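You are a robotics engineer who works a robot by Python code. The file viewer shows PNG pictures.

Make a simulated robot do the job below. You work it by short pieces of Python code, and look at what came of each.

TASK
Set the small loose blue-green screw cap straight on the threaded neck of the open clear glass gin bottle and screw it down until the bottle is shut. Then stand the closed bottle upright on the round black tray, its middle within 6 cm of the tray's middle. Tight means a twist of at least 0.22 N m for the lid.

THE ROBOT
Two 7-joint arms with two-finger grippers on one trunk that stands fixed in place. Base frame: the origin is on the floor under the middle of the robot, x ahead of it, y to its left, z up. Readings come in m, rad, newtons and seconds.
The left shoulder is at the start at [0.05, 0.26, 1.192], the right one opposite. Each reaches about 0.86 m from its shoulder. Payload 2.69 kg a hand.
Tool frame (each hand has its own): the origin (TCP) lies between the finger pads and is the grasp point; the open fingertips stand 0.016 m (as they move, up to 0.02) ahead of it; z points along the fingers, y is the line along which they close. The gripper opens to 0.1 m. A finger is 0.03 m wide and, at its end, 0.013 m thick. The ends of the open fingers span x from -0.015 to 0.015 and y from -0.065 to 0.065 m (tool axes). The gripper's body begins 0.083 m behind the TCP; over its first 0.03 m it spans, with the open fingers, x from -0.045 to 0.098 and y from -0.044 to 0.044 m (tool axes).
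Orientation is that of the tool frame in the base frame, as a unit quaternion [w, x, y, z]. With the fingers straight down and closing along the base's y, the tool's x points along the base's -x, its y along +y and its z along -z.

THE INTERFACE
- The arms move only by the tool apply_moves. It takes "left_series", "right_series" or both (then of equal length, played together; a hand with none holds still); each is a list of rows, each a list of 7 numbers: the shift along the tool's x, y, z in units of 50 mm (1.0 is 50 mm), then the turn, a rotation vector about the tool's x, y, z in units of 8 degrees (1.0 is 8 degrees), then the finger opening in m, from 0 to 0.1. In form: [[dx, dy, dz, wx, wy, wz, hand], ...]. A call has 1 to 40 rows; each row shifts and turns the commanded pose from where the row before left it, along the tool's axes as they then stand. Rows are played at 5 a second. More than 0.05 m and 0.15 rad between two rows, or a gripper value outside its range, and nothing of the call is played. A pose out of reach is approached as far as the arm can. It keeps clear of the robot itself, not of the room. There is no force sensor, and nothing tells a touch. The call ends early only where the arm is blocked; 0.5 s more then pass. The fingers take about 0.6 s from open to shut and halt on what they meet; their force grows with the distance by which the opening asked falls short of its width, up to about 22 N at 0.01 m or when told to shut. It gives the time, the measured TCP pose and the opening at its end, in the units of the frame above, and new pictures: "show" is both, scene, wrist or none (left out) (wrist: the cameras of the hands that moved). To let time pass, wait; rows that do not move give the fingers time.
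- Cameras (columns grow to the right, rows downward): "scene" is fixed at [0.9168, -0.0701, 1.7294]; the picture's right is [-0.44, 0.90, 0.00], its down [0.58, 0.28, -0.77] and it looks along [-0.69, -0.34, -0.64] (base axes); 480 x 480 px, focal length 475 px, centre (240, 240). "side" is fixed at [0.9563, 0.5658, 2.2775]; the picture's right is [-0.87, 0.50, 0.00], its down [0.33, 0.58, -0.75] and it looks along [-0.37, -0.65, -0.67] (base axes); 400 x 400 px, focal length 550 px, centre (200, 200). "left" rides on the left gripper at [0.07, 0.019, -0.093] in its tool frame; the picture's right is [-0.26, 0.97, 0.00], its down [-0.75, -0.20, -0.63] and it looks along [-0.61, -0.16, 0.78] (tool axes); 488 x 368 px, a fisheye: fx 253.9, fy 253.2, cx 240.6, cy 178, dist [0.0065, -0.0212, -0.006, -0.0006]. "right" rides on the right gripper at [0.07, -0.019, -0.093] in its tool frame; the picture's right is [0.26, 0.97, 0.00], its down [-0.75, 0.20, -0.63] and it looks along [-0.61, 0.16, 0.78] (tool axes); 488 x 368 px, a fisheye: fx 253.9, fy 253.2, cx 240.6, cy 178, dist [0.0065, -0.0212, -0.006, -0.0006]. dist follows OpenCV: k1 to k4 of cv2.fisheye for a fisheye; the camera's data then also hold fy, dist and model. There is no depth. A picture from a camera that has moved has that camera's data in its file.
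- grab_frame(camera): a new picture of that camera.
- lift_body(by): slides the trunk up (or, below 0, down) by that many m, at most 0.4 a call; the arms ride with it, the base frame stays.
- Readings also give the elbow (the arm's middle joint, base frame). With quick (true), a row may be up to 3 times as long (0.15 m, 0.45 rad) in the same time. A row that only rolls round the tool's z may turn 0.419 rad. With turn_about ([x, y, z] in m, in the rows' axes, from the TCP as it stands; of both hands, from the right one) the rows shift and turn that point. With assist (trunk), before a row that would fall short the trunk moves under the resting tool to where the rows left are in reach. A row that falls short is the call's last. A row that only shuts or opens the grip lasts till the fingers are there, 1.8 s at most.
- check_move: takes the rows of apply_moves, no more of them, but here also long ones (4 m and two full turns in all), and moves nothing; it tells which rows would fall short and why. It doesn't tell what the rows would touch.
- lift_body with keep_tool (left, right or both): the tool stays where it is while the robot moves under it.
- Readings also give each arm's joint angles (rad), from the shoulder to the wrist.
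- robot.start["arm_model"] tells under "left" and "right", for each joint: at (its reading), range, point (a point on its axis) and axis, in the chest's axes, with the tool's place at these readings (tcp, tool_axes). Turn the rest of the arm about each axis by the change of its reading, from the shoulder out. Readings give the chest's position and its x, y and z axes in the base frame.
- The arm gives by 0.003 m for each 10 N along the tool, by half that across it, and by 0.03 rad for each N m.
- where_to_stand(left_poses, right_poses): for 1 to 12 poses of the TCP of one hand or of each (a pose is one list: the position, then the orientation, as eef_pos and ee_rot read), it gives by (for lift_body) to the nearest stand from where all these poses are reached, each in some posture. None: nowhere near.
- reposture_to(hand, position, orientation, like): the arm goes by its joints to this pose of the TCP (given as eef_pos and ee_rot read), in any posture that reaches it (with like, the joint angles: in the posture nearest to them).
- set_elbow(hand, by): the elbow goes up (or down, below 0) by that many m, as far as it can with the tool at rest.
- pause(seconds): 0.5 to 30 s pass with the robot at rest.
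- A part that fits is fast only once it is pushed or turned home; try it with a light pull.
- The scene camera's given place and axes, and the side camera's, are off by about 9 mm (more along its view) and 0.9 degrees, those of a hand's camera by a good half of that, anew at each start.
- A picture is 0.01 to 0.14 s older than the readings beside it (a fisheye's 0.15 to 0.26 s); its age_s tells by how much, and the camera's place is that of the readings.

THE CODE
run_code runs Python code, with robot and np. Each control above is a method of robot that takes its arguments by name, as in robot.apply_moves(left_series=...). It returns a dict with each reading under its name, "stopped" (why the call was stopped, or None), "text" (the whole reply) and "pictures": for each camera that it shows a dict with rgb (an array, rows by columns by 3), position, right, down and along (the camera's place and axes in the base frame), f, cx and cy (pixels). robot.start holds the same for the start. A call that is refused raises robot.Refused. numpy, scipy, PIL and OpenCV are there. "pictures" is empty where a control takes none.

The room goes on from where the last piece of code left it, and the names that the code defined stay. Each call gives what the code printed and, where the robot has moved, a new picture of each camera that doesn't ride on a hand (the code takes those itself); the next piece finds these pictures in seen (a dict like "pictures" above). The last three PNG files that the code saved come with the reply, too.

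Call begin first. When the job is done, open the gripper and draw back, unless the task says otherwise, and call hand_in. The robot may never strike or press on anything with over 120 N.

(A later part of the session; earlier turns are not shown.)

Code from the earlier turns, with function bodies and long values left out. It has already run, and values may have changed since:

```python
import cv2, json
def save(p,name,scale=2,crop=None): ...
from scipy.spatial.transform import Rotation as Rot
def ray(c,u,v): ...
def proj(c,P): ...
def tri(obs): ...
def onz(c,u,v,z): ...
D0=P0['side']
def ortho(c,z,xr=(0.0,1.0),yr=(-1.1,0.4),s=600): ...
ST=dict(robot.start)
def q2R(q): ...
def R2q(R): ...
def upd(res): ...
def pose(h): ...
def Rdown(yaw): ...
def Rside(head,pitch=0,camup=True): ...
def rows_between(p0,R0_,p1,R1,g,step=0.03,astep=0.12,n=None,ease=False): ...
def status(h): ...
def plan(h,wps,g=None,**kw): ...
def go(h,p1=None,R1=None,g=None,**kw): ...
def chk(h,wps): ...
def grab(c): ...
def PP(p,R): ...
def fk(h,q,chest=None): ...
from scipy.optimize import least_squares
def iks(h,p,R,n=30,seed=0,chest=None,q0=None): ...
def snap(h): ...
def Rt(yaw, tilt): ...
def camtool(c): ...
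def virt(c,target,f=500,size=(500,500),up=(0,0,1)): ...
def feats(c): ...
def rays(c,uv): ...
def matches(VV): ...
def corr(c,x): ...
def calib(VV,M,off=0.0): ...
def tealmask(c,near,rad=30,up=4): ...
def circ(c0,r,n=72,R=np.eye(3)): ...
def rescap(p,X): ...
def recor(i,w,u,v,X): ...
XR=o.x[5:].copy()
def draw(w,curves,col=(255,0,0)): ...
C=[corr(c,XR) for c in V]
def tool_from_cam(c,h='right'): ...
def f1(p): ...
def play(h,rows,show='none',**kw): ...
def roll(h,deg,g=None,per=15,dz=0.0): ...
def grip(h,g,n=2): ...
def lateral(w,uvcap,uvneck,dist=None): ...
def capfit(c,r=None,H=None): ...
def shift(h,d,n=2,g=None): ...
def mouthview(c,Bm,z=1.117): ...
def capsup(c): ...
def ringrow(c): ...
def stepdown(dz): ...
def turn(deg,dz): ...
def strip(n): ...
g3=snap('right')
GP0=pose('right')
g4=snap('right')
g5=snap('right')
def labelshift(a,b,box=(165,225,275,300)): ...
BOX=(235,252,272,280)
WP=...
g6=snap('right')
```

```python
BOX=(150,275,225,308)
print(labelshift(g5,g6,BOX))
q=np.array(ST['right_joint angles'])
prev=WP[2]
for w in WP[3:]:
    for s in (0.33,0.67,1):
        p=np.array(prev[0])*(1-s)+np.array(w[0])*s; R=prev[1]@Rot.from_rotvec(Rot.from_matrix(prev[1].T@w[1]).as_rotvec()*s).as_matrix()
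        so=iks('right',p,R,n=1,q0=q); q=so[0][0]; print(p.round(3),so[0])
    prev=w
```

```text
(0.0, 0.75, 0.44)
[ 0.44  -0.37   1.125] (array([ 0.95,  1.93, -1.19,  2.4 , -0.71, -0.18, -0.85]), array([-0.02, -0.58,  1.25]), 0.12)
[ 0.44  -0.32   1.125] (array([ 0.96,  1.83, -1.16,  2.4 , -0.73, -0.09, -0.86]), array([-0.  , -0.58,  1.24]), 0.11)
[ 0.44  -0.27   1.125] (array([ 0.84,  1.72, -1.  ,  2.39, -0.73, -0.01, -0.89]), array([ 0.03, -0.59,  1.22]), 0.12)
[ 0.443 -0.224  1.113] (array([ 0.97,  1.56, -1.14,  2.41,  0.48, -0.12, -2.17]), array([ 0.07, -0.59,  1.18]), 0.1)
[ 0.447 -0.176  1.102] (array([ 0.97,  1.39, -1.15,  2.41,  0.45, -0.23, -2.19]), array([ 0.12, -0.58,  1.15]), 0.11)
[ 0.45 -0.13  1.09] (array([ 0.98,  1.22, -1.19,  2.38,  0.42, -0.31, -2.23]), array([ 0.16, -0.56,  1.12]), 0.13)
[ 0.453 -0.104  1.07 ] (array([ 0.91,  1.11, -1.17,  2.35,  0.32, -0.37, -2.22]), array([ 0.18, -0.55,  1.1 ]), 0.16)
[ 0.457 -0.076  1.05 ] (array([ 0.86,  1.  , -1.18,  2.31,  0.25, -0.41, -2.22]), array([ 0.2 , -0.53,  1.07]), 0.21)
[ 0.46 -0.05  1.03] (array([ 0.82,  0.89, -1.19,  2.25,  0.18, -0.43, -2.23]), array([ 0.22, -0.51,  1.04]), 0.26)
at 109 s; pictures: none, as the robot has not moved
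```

```python
print('rack red corner',tri([(C[0],423,194),(C[4],410,157),(C[5],405,49),(C[6],463,112)]))
print('rack blue corner',tri([(C[0],440,171),(C[4],433,140),(C[6],473,63)]))
WP2=[WP[2],([0.49,-0.38,1.14],Rside(4,10)),([0.52,-0.28,1.14],Rside(14,10)),([0.51,-0.18,1.13],Rside(30,10)),([0.48,-0.10,1.09],Rside(42,10)),([0.46,-0.05,1.03],Rside(48,10))]
q=np.array(ST['right_joint angles']); prev=WP2[0]
for w in WP2[1:]:
    for s in (0.5,1):
        p=np.array(prev[0])*(1-s)+np.array(w[0])*s; R=prev[1]@Rot.from_rotvec(Rot.from_matrix(prev[1].T@w[1]).as_rotvec()*s).as_matrix()
        so=iks('right',p,R,n=1,q0=q); q=so[0][0]; print(p.round(3),so[0])
    prev=w
chk('right',WP2[1:])
```

```text
rack red corner (array([ 0.5764, -0.2803,  0.9667]), [0.0037, 0.0033, 0.003, 0.0012])
rack blue corner (array([ 0.5603, -0.2285,  0.9474]), [0.0041, 0.0035, 0.0024])
[ 0.465 -0.4    1.132] (array([ 0.62,  1.92, -0.87,  2.4 , -0.3 , -0.46, -1.11]), array([ 0.  , -0.58,  1.28]), 0.12)
[ 0.49 -0.38  1.14] (array([ 0.49,  1.76, -0.63,  2.4 ,  0.03, -0.64, -1.46]), array([ 0.04, -0.59,  1.24]), 0.12)
[ 0.505 -0.33   1.14 ] (array([ 0.58,  1.52, -0.62,  2.39,  0.22, -0.72, -1.79]), array([ 0.08, -0.59,  1.17]), 0.12)
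[ 0.52 -0.28  1.14] (array([ 0.71,  1.31, -0.69,  2.37,  0.31, -0.79, -1.99]), array([ 0.13, -0.58,  1.13]), 0.15)
[ 0.515 -0.23   1.135] (array([ 0.76,  1.21, -0.75,  2.37,  0.36, -0.75, -2.1 ]), array([ 0.15, -0.56,  1.11]), 0.14)
[ 0.51 -0.18  1.13] (array([ 0.82,  1.11, -0.82,  2.35,  0.41, -0.71, -2.2 ]), array([ 0.18, -0.55,  1.09]), 0.16)
[ 0.495 -0.14   1.11 ] (array([ 0.8 ,  1.03, -0.88,  2.36,  0.38, -0.67, -2.24]), array([ 0.19, -0.54,  1.07]), 0.15)
[ 0.48 -0.1   1.09] (array([ 0.78,  0.95, -0.95,  2.35,  0.35, -0.63, -2.29]), array([ 0.2 , -0.52,  1.05]), 0.17)
[ 0.47  -0.075  1.06 ] (array([ 0.72,  0.89, -0.99,  2.32,  0.27, -0.59, -2.31]), array([ 0.2 , -0.51,  1.03]), 0.19)
[ 0.46 -0.05  1.03] (array([ 0.66,  0.83, -1.04,  2.28,  0.19, -0.55, -2.34]), array([ 0.2 , -0.49,  1.01]), 0.23)
every row is in reach
at 109 s; pictures: scene, side
```

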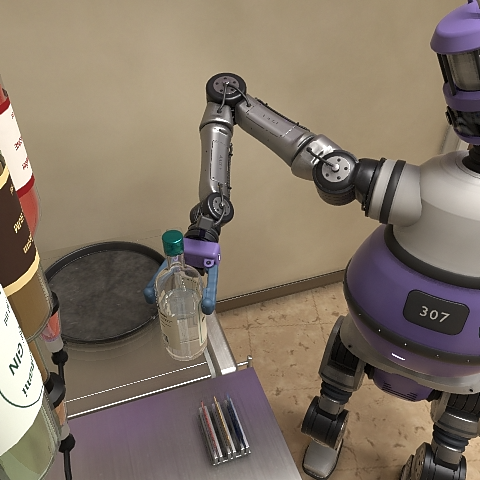

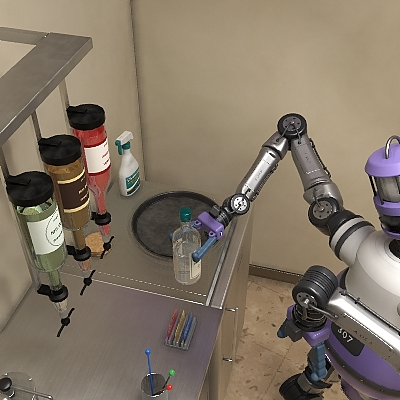

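```python
play('right',plan('right',WP2[1:4],step=0.014,astep=0.05)); status('right')
play('right',plan('right',WP2[4:],step=0.014,astep=0.05)); status('right')
g7=snap('right'); l1=snap('left')
save(np.hstack([g7['rgb'],l1['rgb']]),'m.png',1.7)
```

```text
right t=114.0 p [ 0.5095 -0.1793  1.1312] x [0.151 0.084 0.985] z [ 0.852  0.494 -0.173] gap 0.0864 q [0.7, 1.044, -0.672, 2.354, 0.485, -0.754, -2.327] elb [0.177, -0.5409, 1.0658] chest [0.0003, -0.0011, 1.1896] stopped None
right t=117.1 p [ 0.4601 -0.0493  1.0296] x [0.118 0.136 0.984] z [ 0.657  0.732 -0.18 ] gap 0.0864 q [0.574, 0.785, -0.934, 2.279, 0.291, -0.567, -2.492] elb [0.1908, -0.4832, 0.9924] chest [0.0001, -0.0004, 1.1908] stopped None
at 118 s; pictures: scene, side, m.png
```

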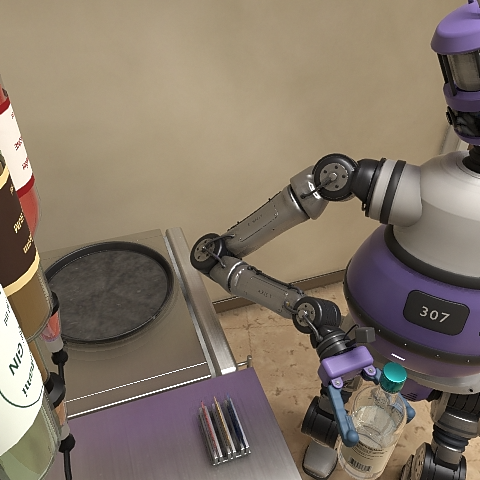

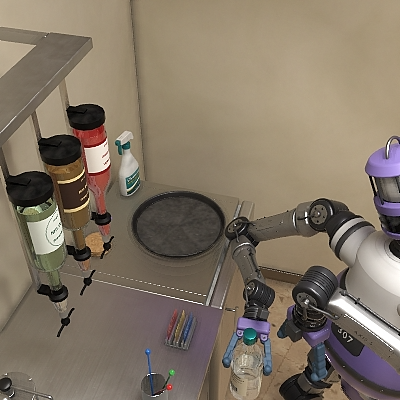

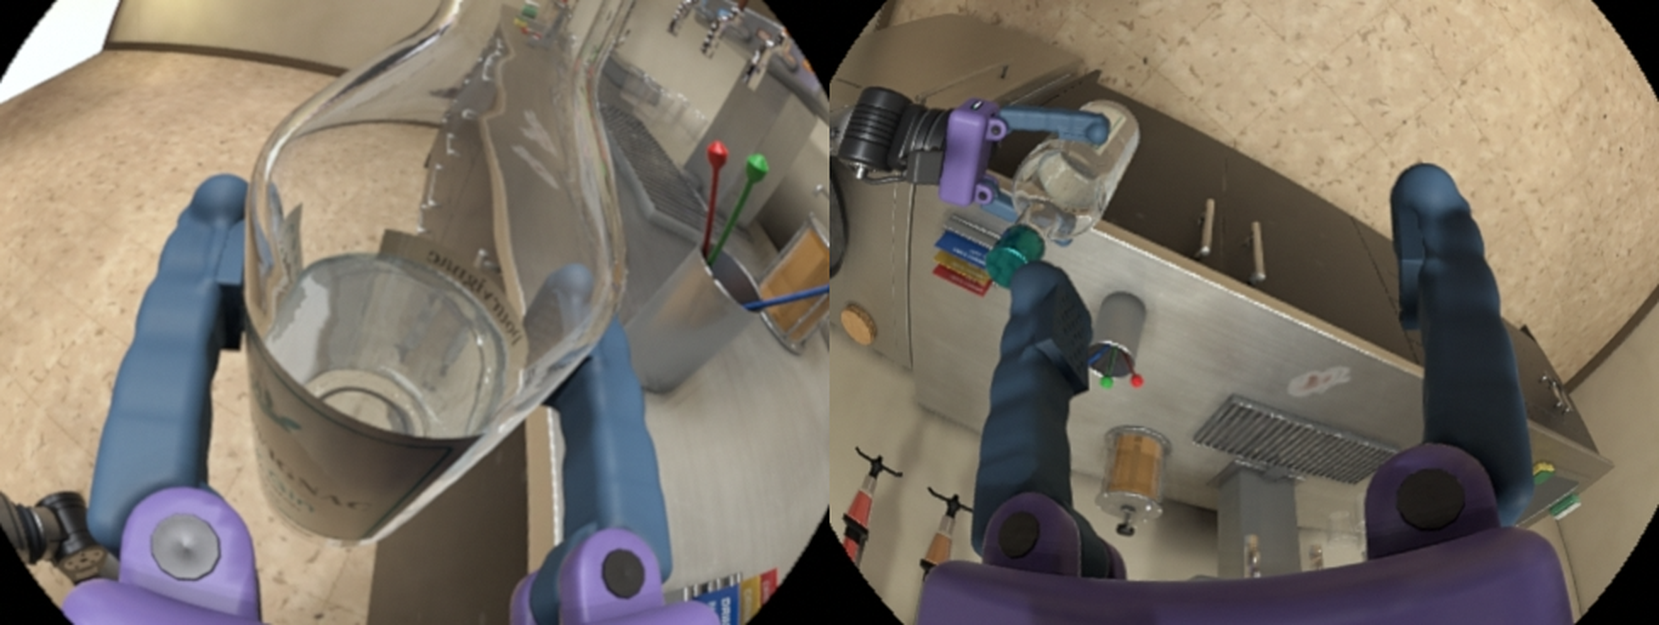

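```python
capL=GP0[1].T@(np.array([0.5228,-0.6225,1.118])-GP0[0]); axL=GP0[1].T@np.array([0,0,1.])
p,R=pose('right'); CT=p+R@capL; AX=R@axL; print(CT,AX)
go('left',[CT[0],CT[1]+0.05,CT[2]+0.075],Rdown(0),g=0.06,step=0.02)
res=go('left',CT+[0,0,0.04],Rdown(0),step=0.015); print([x for x in res['text'].split('\n') if 'allow' in x]); status('right')
la=snap('left')
play('left',roll('left',-90)); status('left')
lb=snap('left')
def lview(c,tgt): return virt(c,tgt,f=1000,size=(700,700))
save(np.hstack([draw(lview(x,CT),[circ(CT,0.016,24)]) for x in (la,lb)]),'m.png',1)
```

```text
[ 0.45935275 -0.05084096  1.16320628] [0.00177722 0.00265745 0.99999489]
left t=119.7 p [ 0.4589 -0.0023  1.2367] x [-1.    -0.     0.004] z [-0.004  0.002 -1.   ] gap 0.0601 q [2.162, 0.127, -1.627, 1.272, 2.131, -1.759, 1.182] elb [0.3234, 0.2811, 1.3741] chest [0.0002, -0.0005, 1.1911] stopped None
left t=120.9 p [ 0.4625 -0.0481  1.2055] x [-1.    -0.    -0.008] z [ 0.008 -0.004 -1.   ] gap 0.0601 q [2.122, 0.009, -1.658, 1.213, 2.108, -1.684, 1.211] elb [0.3309, 0.242, 1.3607] chest [0.0002, -0.0008, 1.1909] stopped None
["left joints allow a turn about the tool's z of: [4.189, -2.094]"]
right t=120.9 p [ 0.4603 -0.0495  1.0297] x [0.118 0.134 0.984] z [ 0.659  0.731 -0.178] gap 0.0864 q [0.574, 0.784, -0.934, 2.279, 0.291, -0.567, -2.492] elb [0.1948, -0.4846, 0.9915] chest [0.0002, -0.0008, 1.1909] stopped None
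left t=123.0 p [ 0.4617 -0.047   1.2046] x [-0.003 -1.     0.006] z [ 0.003 -0.006 -1.   ] gap 0.0601 q [2.278, -0.021, -1.892, 1.211, 2.34, -1.557, 2.679] elb [0.3051, 0.2322, 1.4013] chest [0.0002, -0.0003, 1.191] stopped None
at 124 s; pictures: scene, side, m.png
```

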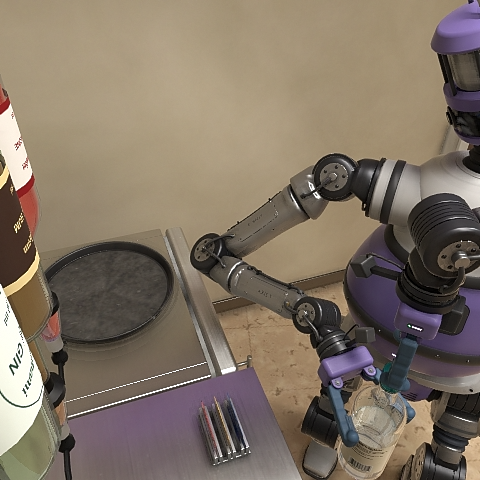

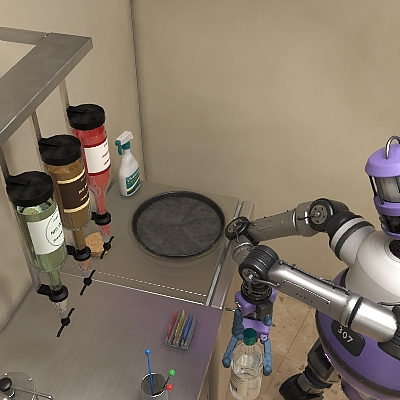

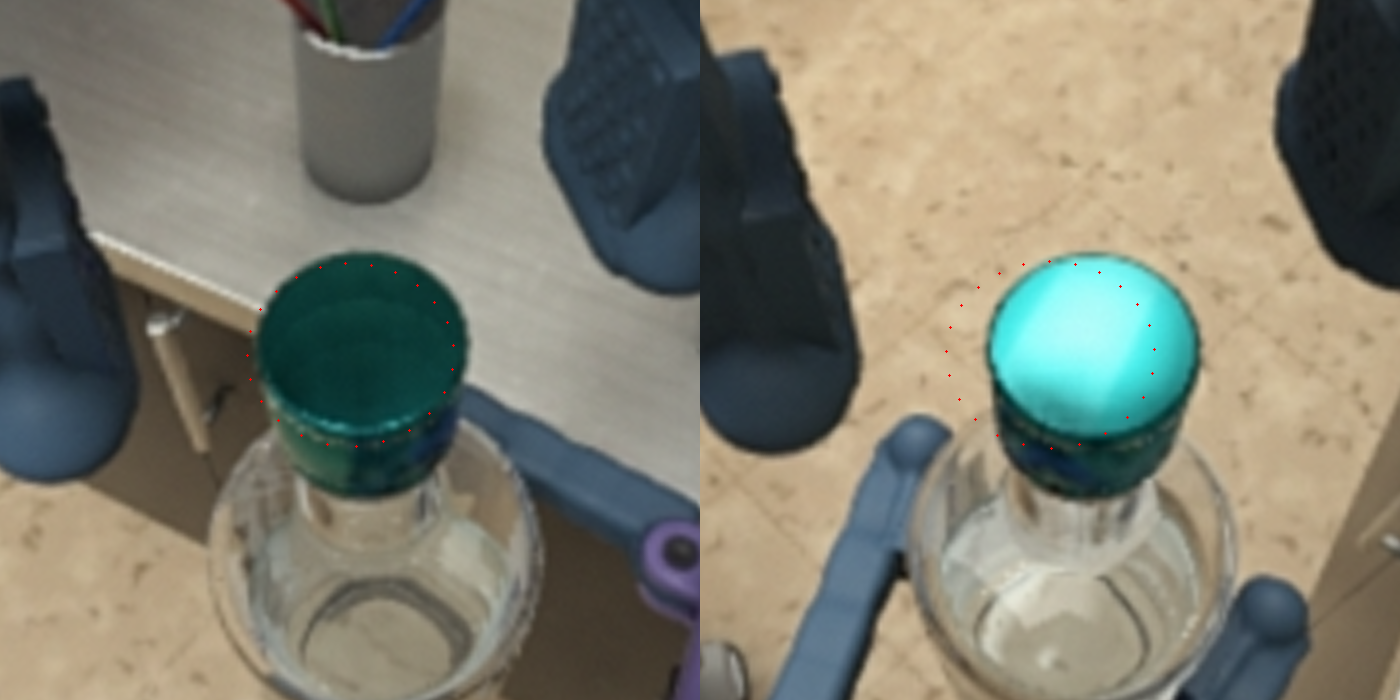

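```python
TNL=np.array([0.07,0.019,-0.093])
RNL=Rot.from_rotvec(np.mean([Rot.from_matrix(camtool(v)[1]).as_rotvec() for v in (l1,la,lb)],0)).as_matrix()
def ltool(c):
    Rc=np.c_[c['right'],c['down'],c['along']]; R=Rc@RNL.T; return np.array(c['position'])-R@TNL,R
def solve2(views,z):
    A=[];bb=[]
    for c,uv in views:
        w=lview(c,CT); P=onz(w,*uv,z); t,R=ltool(c); t2=0.5*(t+c['tp'])
        P=P-t+t2
        A.append(np.c_[np.eye(2),R[:2,:2]]); bb.append(P[:2]); print(P,t.round(4),c['tp'])
    x=np.linalg.lstsq(np.vstack(A),np.concatenate(bb),rcond=None)[0]; return x
x=solve2([(la,(363,343)),(lb,(393,346))],CT[2]); print(x)
```

```text
[ 0.46045471 -0.05278562  1.1625472 ] [ 0.4605 -0.0477  1.2073] [ 0.4616 -0.0471  1.206 ]
[ 0.46646923 -0.05174366  1.16156923] [ 0.4604 -0.0475  1.2078] [ 0.4615 -0.047   1.2045]
[ 0.46293878 -0.04924591  0.0024819  -0.00354142]
at 124 s; pictures: none, as the robot has not moved
```

```python
play('left',shift('left',[0.0019,-0.002,-0.02],3,g=0.052)); 
play('left',shift('left',[0,0,-0.022],4)); status('left')
lc=snap('left')
play('left',roll('left',90)); status('left')
ld=snap('left')
save(np.hstack([x['rgb'][40:260,130:350] for x in (lc,ld)]),'m.png',3.5)
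for x in (lc,ld): print(ltool(x)[0].round(4),x['tp'])
```

```text
left t=126.2 p [ 0.4621 -0.0494  1.1639] x [-0.007 -1.     0.004] z [ 0.001 -0.004 -1.   ] gap 0.0522 q [2.222, -0.016, -1.911, 1.283, 2.293, -1.473, 2.712] elb [0.3144, 0.236, 1.3842] chest [0.0002, -0.0004, 1.191] stopped None
left t=128.4 p [ 0.4648 -0.0497  1.1632] x [-1.     0.01  -0.002] z [ 0.002 -0.002 -1.   ] gap 0.0522 q [2.059, 0.021, -1.688, 1.274, 2.068, -1.614, 1.227] elb [0.3428, 0.2454, 1.3446] chest [0.0007, -0.001, 1.192] stopped None
[ 0.4629 -0.0494  1.1654] [ 0.4621 -0.0494  1.1643]
[ 0.4642 -0.0505  1.1657] [ 0.4658 -0.0499  1.1639]
at 129 s; pictures: scene, side, m.png
```

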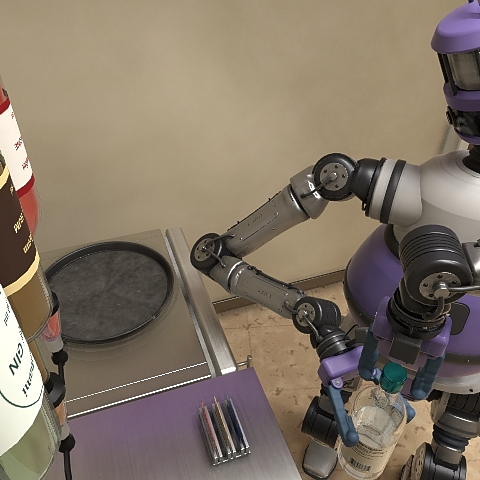

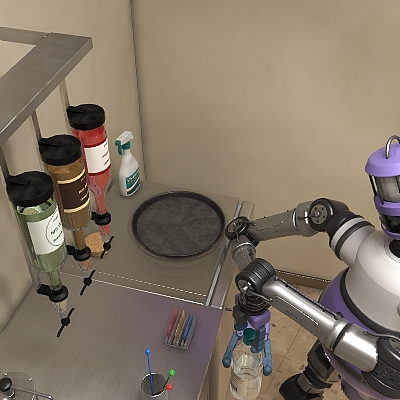

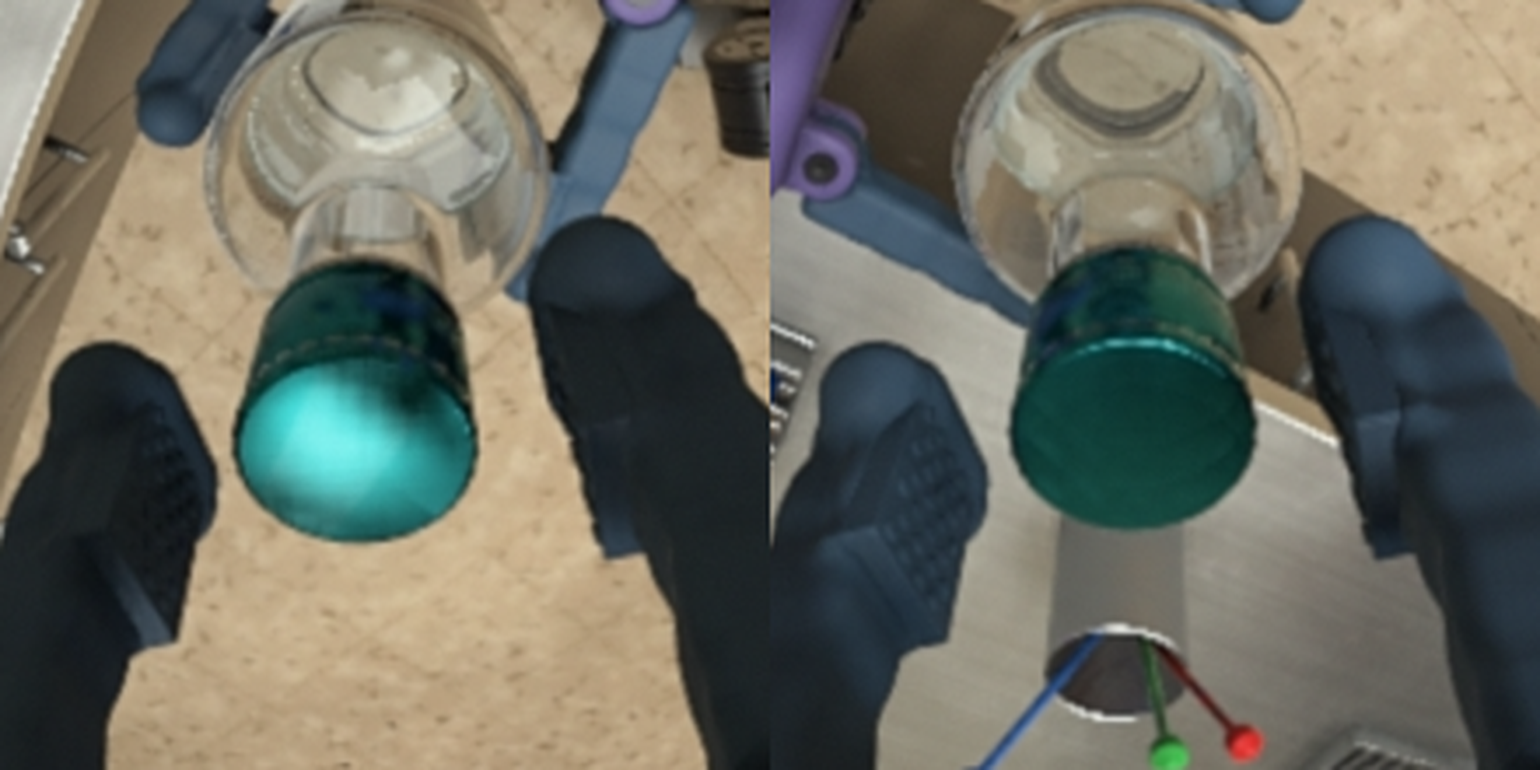

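```python
play('left',shift('left',[-0.0014,0.0003,-0.002],2))
def yaw(R,ax): v=R[:,ax]; return np.degrees(np.arctan2(v[1],v[0]))
bgm=np.zeros((368,488),np.uint8); bgm[70:290,8:55]=255; bgm[40:98,30:135]=255; bgm[30:240,385:478]=255
def bgrot(a,b):
    A=cv2.cvtColor(a['rgb'],cv2.COLOR_RGB2GRAY);Bq=cv2.cvtColor(b['rgb'],cv2.COLOR_RGB2GRAY)
    p0=cv2.goodFeaturesToTrack(A,120,0.005,6,mask=bgm); p1,st,_=cv2.calcOpticalFlowPyrLK(A,Bq,p0,None,winSize=(17,17),maxLevel=2)
    ok=st.ravel()==1; d0=rays(a,p0[ok,0]); d1=rays(a,p1[ok,0])
    o=least_squares(lambda w:(Rot.from_rotvec(w).apply(d1)-d0).ravel()*254,np.zeros(3),loss='cauchy',f_scale=0.3)
    return o.x.round(4)
LOG=[]
def obs(tag):
    upd(robot.pause(seconds=0.5)); cr=grab('right'); cl=grab('left'); LOG.append((tag,cr,cl))
    pl,Rl=pose('left'); pr,Rr=pose('right')
    print(tag,'L',pl,'yaw %.2f'%yaw(Rl,0),'gap',ST['left_finger_gap'],'| R',pr,'yaw %.2f'%yaw(Rr,1),'gap',ST['right_finger_gap'],'bg',bgrot(LOG[0][1],cr),'label',labelshift(LOG[0][1],cr,(235,252,272,280)),labelshift(LOG[0][1],cr,(150,225,185,262)))
obs('free')
play('left',[[0,0,0,0,0,0,0.04]]); play('left',[[0,0,0,0,0,0,0.0]]*2); obs('closed')
for i in range(4):
    play('left',roll('left',8,per=4)); obs('turn%d'%(8*(i+1)))
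save(np.vstack([np.hstack([LOG[i][1]['rgb'] for i in (0,1,-1)]),np.hstack([LOG[i][2]['rgb'] for i in (0,1,-1)])]),'m.png',1.1)
```

```text
free L [ 0.4631 -0.0495  1.1609] yaw 179.66 gap 0.0522 | R [ 0.4603 -0.0493  1.0297] yaw -41.95 gap 0.0864 bg [0. 0. 0.] label (0.0, 0.0, 1.0) (0.0, 0.0, 1.0)
closed L [ 0.4635 -0.051   1.1611] yaw 179.66 gap 0.0343 | R [ 0.4603 -0.0492  1.03  ] yaw -42.08 gap 0.0864 bg [ 0.0003  0.001  -0.0002] label (0.0, 0.0, 1.0) (0.0, 0.0, 0.99)
turn8 L [ 0.4634 -0.0509  1.1611] yaw 172.43 gap 0.0343 | R [ 0.4601 -0.0493  1.0301] yaw -41.95 gap 0.0864 bg [ 0.0008 -0.0006 -0.0075] label (0.0, 0.0, 0.99) (0.0, 0.0, 0.98)
turn16 L [ 0.4619 -0.0492  1.1616] yaw 164.13 gap 0.0343 | R [ 0.4614 -0.0507  1.0298] yaw -41.67 gap 0.0864 bg [ 0.0007 -0.0013  0.0031] label (0.0, 0.0, 0.99) (0.0, 0.0, 0.98)
turn24 L [ 0.4624 -0.0505  1.1626] yaw 156.10 gap 0.0337 | R [ 0.4618 -0.0508  1.0297] yaw -42.00 gap 0.0864 bg [ 0.0076 -0.0028 -0.0006] label (0.0, 0.0, 0.99) (0.0, 0.0, 0.98)
turn32 L [ 0.4627 -0.0505  1.1626] yaw 148.42 gap 0.034 | R [ 0.4615 -0.0499  1.0301] yaw -42.27 gap 0.0864 bg [ 0.0027  0.0004 -0.0051] label (0.0, 0.0, 1.0) (0.0, -0.25, 0.98)
at 137 s; pictures: scene, side, m.png
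```

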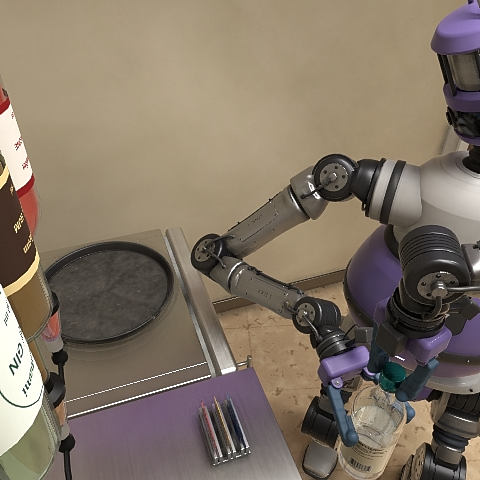

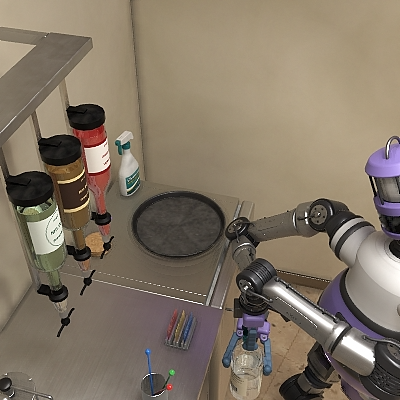

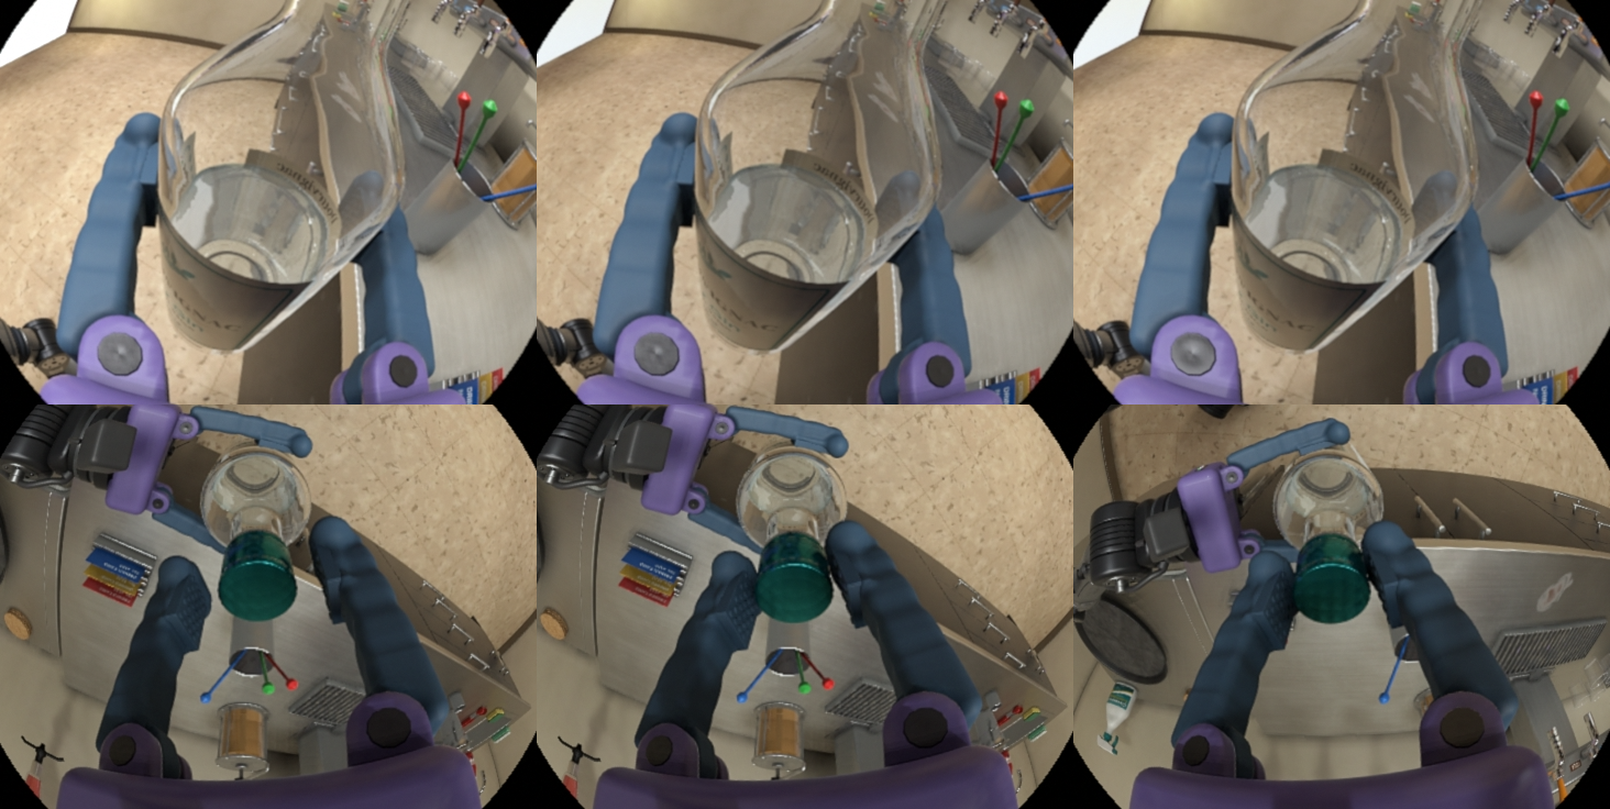

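```python
cmd=179.66-32
for i in range(7):
    play('left',roll('left',8,per=4)); cmd-=8; obs('cmd%.2f'%cmd)
save(np.hstack([LOG[i][2]['rgb'][95:215,175:295] for i in (1,3,5,7,9,12)]),'m.png',2.4)
```

```text
cmd139.66 L [ 0.4627 -0.05    1.161 ] yaw 140.48 gap 0.0343 | R [ 0.462  -0.0501  1.0307] yaw -41.91 gap 0.0864 bg [ 0.0036 -0.0053 -0.0032] label (0.0, 0.0, 0.99) (0.0, 0.0, 0.99)
cmd131.66 L [ 0.4628 -0.0497  1.1608] yaw 132.20 gap 0.0343 | R [ 0.4621 -0.05    1.0304] yaw -41.90 gap 0.0864 bg [ 0.0011 -0.0038  0.0003] label (0.0, 0.0, 0.99) (0.0, 0.0, 0.99)
cmd123.66 L [ 0.4625 -0.0503  1.1616] yaw 124.31 gap 0.0336 | R [ 0.4617 -0.0512  1.0305] yaw -42.05 gap 0.0864 bg [ 0.0024 -0.0025 -0.0029] label (0.0, 0.0, 0.99) (0.0, -0.25, 0.98)
cmd115.66 L [ 0.4624 -0.0508  1.1616] yaw 116.40 gap 0.0344 | R [ 0.4617 -0.0515  1.0307] yaw -42.43 gap 0.0864 bg [ 0.0053 -0.0043 -0.0079] label (0.0, 0.0, 0.99) (0.0, -0.25, 0.98)
cmd107.66 L [ 0.4636 -0.0488  1.1616] yaw 108.55 gap 0.0344 | R [ 0.462  -0.0509  1.0307] yaw -42.08 gap 0.0864 bg [ 0.0004 -0.0033 -0.0014] label (0.0, 0.0, 0.99) (0.0, 0.0, 0.99)
cmd99.66 L [ 0.463  -0.0503  1.1615] yaw 99.98 gap 0.034 | R [ 0.4608 -0.0501  1.0292] yaw -41.69 gap 0.0864 bg [ 0.0005 -0.0024  0.0032] label (0.0, 0.0, 0.99) (0.0, -0.25, 0.99)
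cmd91.66 L [ 0.4627 -0.0501  1.1634] yaw 92.27 gap 0.034 | R [ 0.4608 -0.0513  1.0308] yaw -42.22 gap 0.0864 bg [ 0.0005 -0.0057 -0.0028] label (0.0, 0.0, 0.99) (0.0, -0.25, 0.98)
at 146 s; pictures: scene, side, m.png
```

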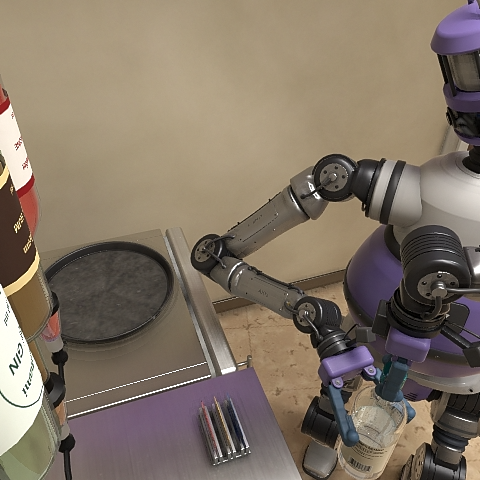

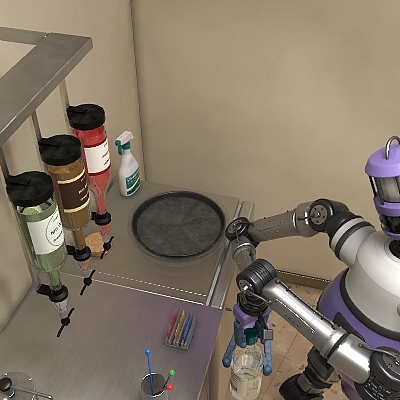

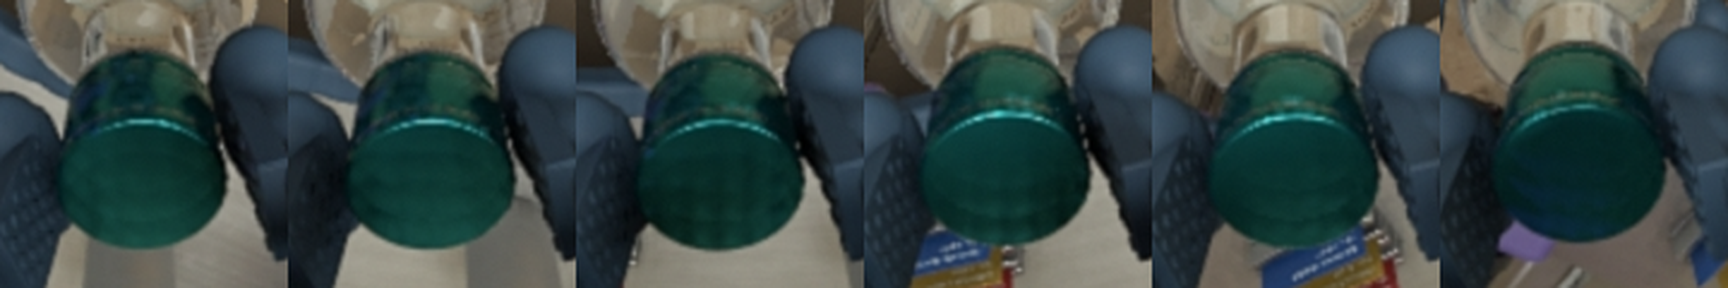

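```python
play('left',roll('left',5,per=2.5)); obs('loaded')
play('left',[[0,0,0,0,0,0,0.056]]*2); obs('released')
a,b=LOG[-2][2],LOG[-1][2]
bgm_r=bgm.copy()
bgm=np.zeros((368,488),np.uint8); bgm[30:280,10:110]=255; bgm[30:280,385:478]=255
w=bgrot(a,b); print('left spring back',w,'Nm',-w[2]/0.03)
bgm=bgm_r
save(np.hstack([a['rgb'],b['rgb']]),'m.png',1.6)
```

```text
loaded L [ 0.4623 -0.0501  1.1604] yaw 87.41 gap 0.0343 | R [ 0.4614 -0.0487  1.0301] yaw -42.26 gap 0.0864 bg [ 0.0012 -0.0032 -0.0041] label (0.0, 0.0, 0.99) (0.0, -0.25, 0.99)
released L [ 0.4621 -0.0499  1.1604] yaw 86.76 gap 0.056 | R [ 0.4612 -0.0489  1.03  ] yaw -42.15 gap 0.0864 bg [ 0.001  -0.003   0.0048] label (0.0, 0.0, 0.99) (0.0, 0.0, 0.98)
left spring back [-0.0001  0.0003 -0.0086] Nm 0.2866666666666667
at 149 s; pictures: scene, side, m.png
```

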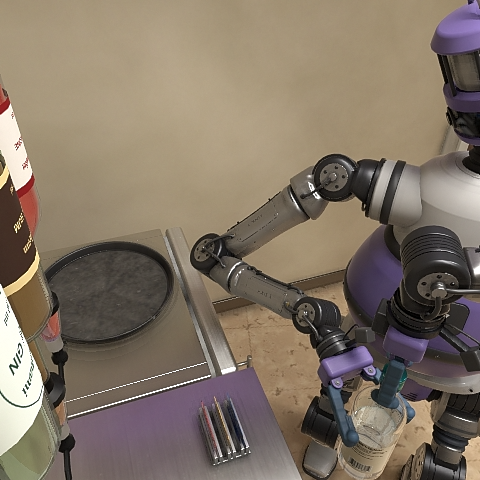

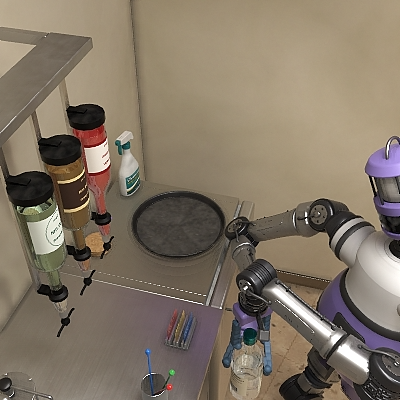

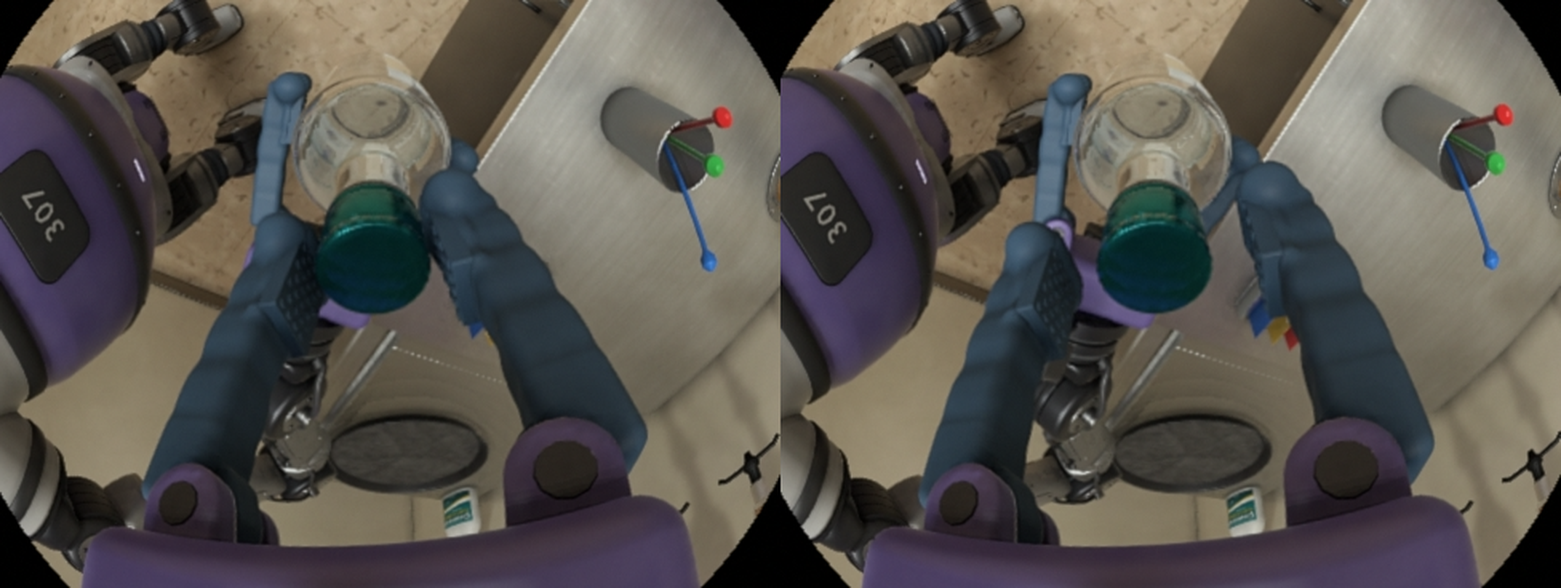

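```python
play('left',shift('left',[0,0,0.07],5,g=0.07))
go('left',[0.42,0.14,1.26],Rdown(-20),g=0.1)
BACK=[WP2[4],WP2[3],WP2[2],WP2[1],([0.46,-0.47,1.12],Rside(-12,10)),([0.39,-0.60,1.08],Rside(-32,10)),([0.297,-0.746,1.04],Rside(-55,10))]
chk('right',BACK+[([0.297,-0.746,0.988],Rside(-55,10))])
play('right',plan('right',BACK[:4],step=0.014,astep=0.05)); status('right')
g8=snap('right'); save(g8,'r.png',1.7)
```

```text
left t=152.8 p [0.4172 0.1381 1.2595] x [-0.94   0.341  0.001] z [ 0.001  0.004 -1.   ] gap 0.0999 q [2.232, 0.543, -1.597, 1.635, 2.166, -1.84, 0.819] elb [0.2827, 0.4155, 1.3713] chest [0.0006, -0.0006, 1.1892] stopped None
every row is in reach
right t=159.1 p [ 0.491  -0.3819  1.1383] x [0.179 0.012 0.984] z [ 0.981  0.073 -0.179] gap 0.0864 q [0.358, 1.798, -0.529, 2.388, -0.03, -0.632, -1.363] elb [0.042, -0.584, 1.2581] chest [0.0009, -0.0003, 1.1928] stopped None
at 160 s; pictures: scene, side, r.png
```

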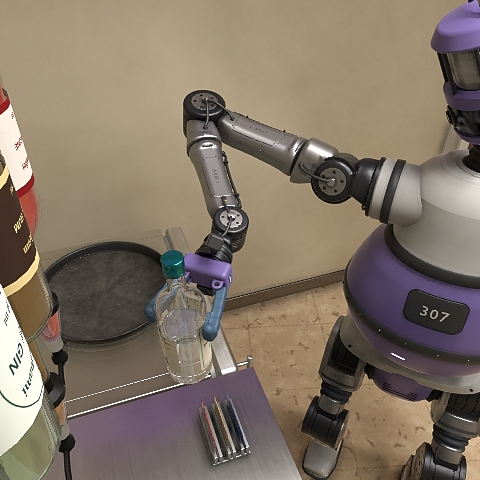

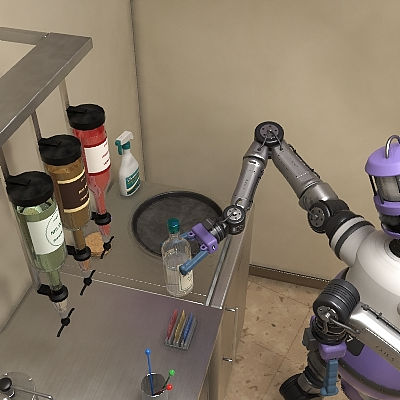

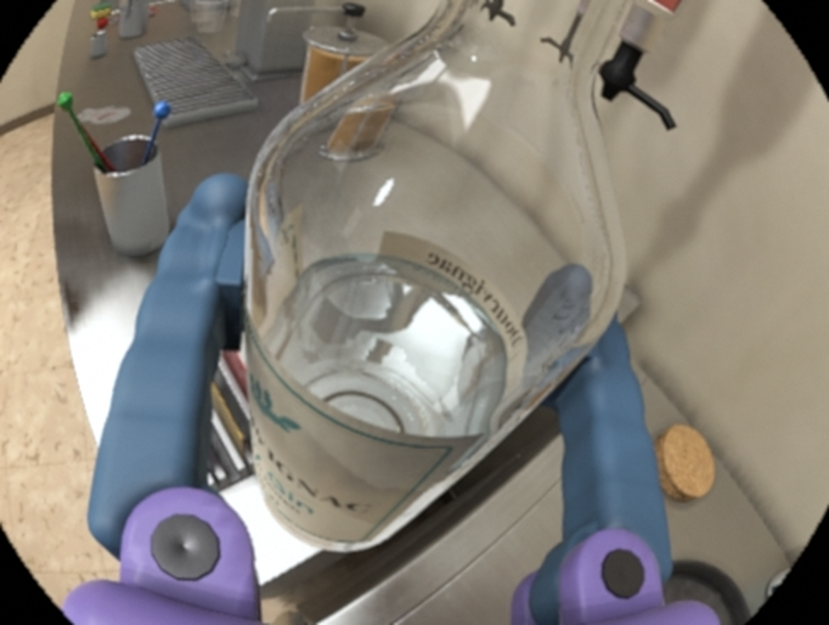

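```python
play('right',plan('right',BACK[4:],step=0.014,astep=0.05)); status('right')
go('right',[0.297,-0.746,0.999],Rside(-55,10),step=0.008)
g9=snap('right'); p,R=pose('right'); print('axis',R@axL)
save(draw(corr(g9,XR),[circ([0.296,-0.746,0.875],0.169,72)]),'r.png',1.7)
```

```text
right t=166.3 p [ 0.2969 -0.7467  1.0357] x [ 0.09  -0.145  0.985] z [ 0.567 -0.806 -0.17 ] gap 0.0864 q [0.52, 2.089, -1.4, 2.07, -0.316, -1.051, -0.606] elb [-0.0195, -0.5552, 1.3212] chest [0.0007, -0.0007, 1.1928] stopped None
right t=167.7 p [ 0.2981 -0.7457  0.9993] x [ 0.106 -0.144  0.984] z [ 0.567 -0.804 -0.179] gap 0.0864 q [0.501, 1.998, -1.44, 2.021, -0.358, -1.101, -0.585] elb [-0.0026, -0.5682, 1.2978] chest [0.0006, -0.0007, 1.1928] stopped None
axis [ 0.0032346  -0.0030709   0.99999005]
at 168 s; pictures: scene, side, r.png
```

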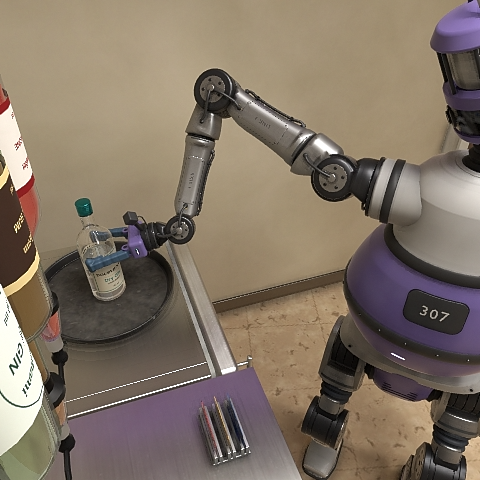

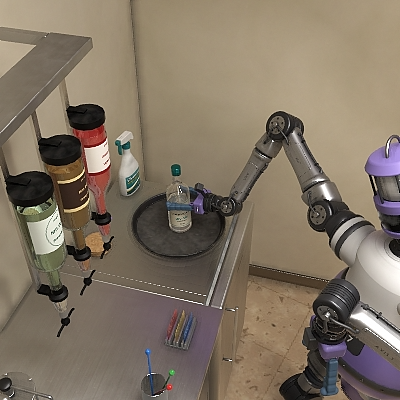

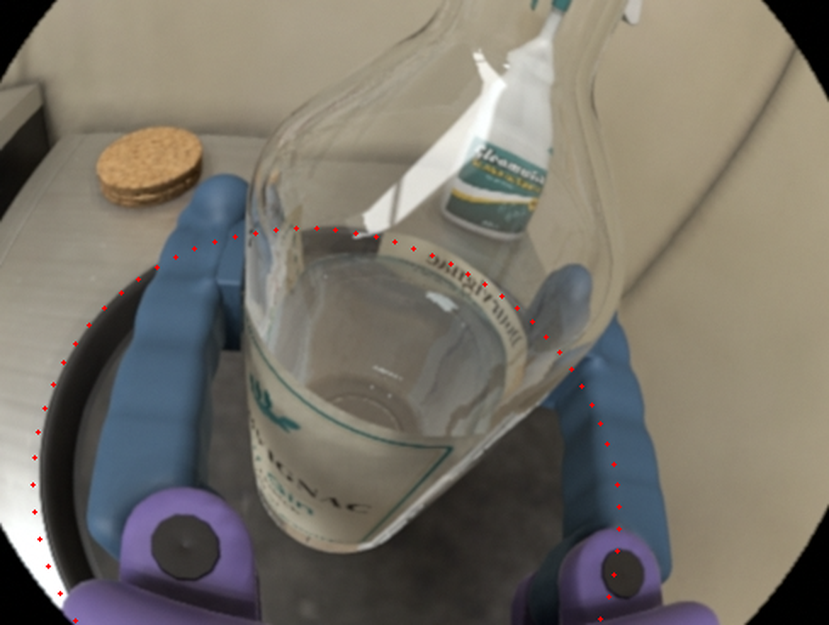

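```python
for dz in (0.005,0.002,0.002,0.002,0.002):
    play('right',shift('right',[0,0,-dz],2)); h=snap('right')
    print(h['tp'],tool_from_cam(h)[0].round(4),fk('right',ST['right_joint angles'])[0].round(4),labelshift(g9,h,(235,252,272,280)))
```

```text
[ 0.2975 -0.7447  0.9956] [ 0.2979 -0.7464  0.9946] [ 0.297  -0.7455  0.9959] (0.0, 0.0, 0.99)
[ 0.298  -0.7458  0.9934] [ 0.2974 -0.746   0.994 ] [ 0.2971 -0.746   0.9946] (0.0, 0.0, 0.99)
[ 0.2972 -0.7451  0.991 ] [ 0.2982 -0.7458  0.9911] [ 0.2973 -0.7455  0.9918] (0.0, 0.0, 0.99)
[ 0.2969 -0.7445  0.9907] [ 0.2996 -0.746   0.9911] [ 0.2984 -0.7452  0.9908] (0.0, 0.0, 0.99)
[ 0.297  -0.7433  0.9911] [ 0.2977 -0.7439  0.9908] [ 0.2963 -0.7433  0.99  ] (-0.5, 0.0, 0.95)
at 174 s; pictures: scene, side
```

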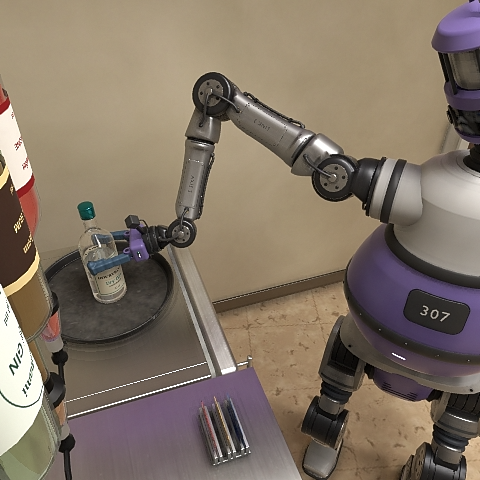

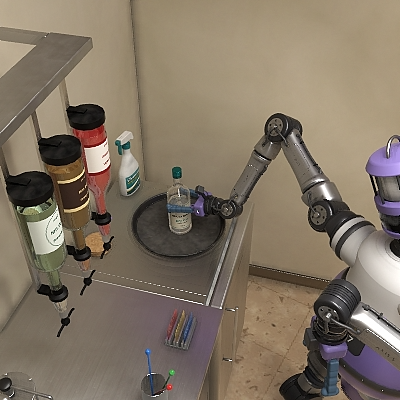

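```python
play('right',shift('right',[0,0,0.002],2))
grip('right',0.092,2); grip('right',0.1,2)
hd2=np.array([np.cos(np.radians(-55)),np.sin(np.radians(-55)),0]); p,R=pose('right')
chk('right',[(p-0.06*hd2,None),(p-0.12*hd2+[0,0,0.01],None)])
go('right',p-0.06*hd2,None,step=0.01)
go('right',p-0.12*hd2+[0,0,0.01],None,step=0.015)
f1_=snap('right'); save(draw(corr(f1_,XR),[circ([0.296,-0.746,0.875],0.169,72),circ([0.296,-0.746,0.855],0.04,24)]),'r.png',1.7)
```

```text
right t=175.2 p [ 0.2977 -0.7451  0.9906] x [ 0.108 -0.144  0.984] z [ 0.567 -0.804 -0.18 ] gap 0.0917 q [0.494, 1.972, -1.452, 2.007, -0.372, -1.119, -0.574] elb [0.0017, -0.5719, 1.2908] chest [0.0008, 0.002, 1.1932] stopped None
right t=176.6 p [ 0.2975 -0.7441  0.9904] x [ 0.107 -0.143  0.984] z [ 0.566 -0.805 -0.178] gap 0.0995 q [0.494, 1.969, -1.454, 2.005, -0.374, -1.121, -0.572] elb [0.0018, -0.5714, 1.2895] chest [0.0006, 0.0019, 1.1931] stopped None
every row is in reach
right t=178.2 p [ 0.2642 -0.6966  0.9885] x [ 0.107 -0.143  0.984] z [ 0.566 -0.805 -0.178] gap 0.0995 q [0.473, 2.021, -1.529, 2.189, -0.422, -1.276, -0.539] elb [-0.0074, -0.5679, 1.3063] chest [0.0006, 0.0019, 1.1931] stopped None
right t=179.6 p [ 0.2295 -0.6457  1.0003] x [ 0.107 -0.143  0.984] z [ 0.566 -0.805 -0.178] gap 0.0995 q [0.475, 2.08, -1.632, 2.384, -0.492, -1.431, -0.531] elb [-0.016, -0.5582, 1.319] chest [-0.0001, 0.0013, 1.1929] stopped None
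at 180 s; pictures: scene, side, r.png
```

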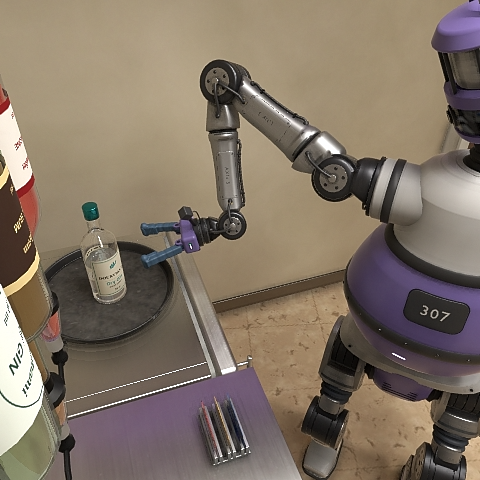

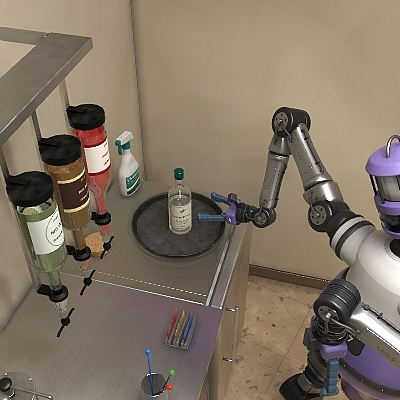

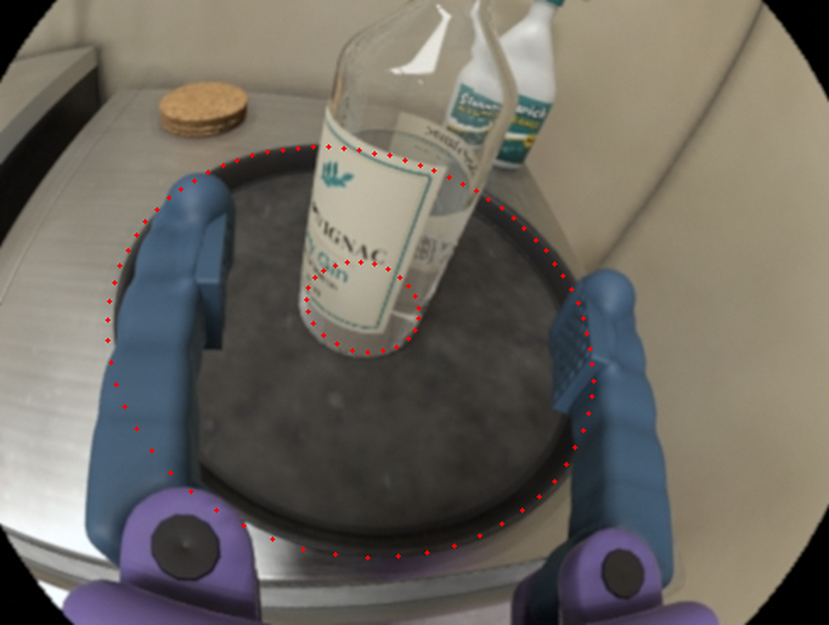

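```python
w=[([0.30,-0.57,1.10],Rside(-35,25))]
chk('right',w); go('right',*w[0],step=0.02)
upd(robot.pause(seconds=2)); f2=snap('right'); s=grab('scene'); d=grab('side')
save(np.hstack([virt(corr(f2,XR),[0.297,-0.745,1.02],f=600,size=(500,700))['rgb'],cv2.resize(s['rgb'][185:325,55:155],(500,700),interpolation=cv2.INTER_CUBIC)]),'m.png',1)
save(np.hstack([D0['rgb'],d['rgb']]),'m2.png',1.8)
```

```text
right hand would fall short: row 1 (row 1: joint 4 at its end (1 is at the shoulder); short by 0.079 m and 0.227 rad; the last pose is in reach with the trunk moved by -0.1 m; with assist the robot looks for a place from which the rows are in reach)
MSG ['right hand out of reach, approached as far as the arm can: row 4 (row 4: joint 4 at its end (1 is at the shoulder); short by 0.008 m and 0.017 rad)']
STOP None
right t=181.4 p [ 0.2606 -0.6118  1.0438] x [ 0.206 -0.198  0.958] z [ 0.661 -0.694 -0.285] gap 0.0995 q [0.463, 2.283, -1.45, 2.51, -0.401, -1.15, -0.614] elb [-0.037, -0.5252, 1.3721] chest [0.0, 0.0008, 1.1929] stopped None
at 184 s; pictures: scene, side, m.png, m2.png
```

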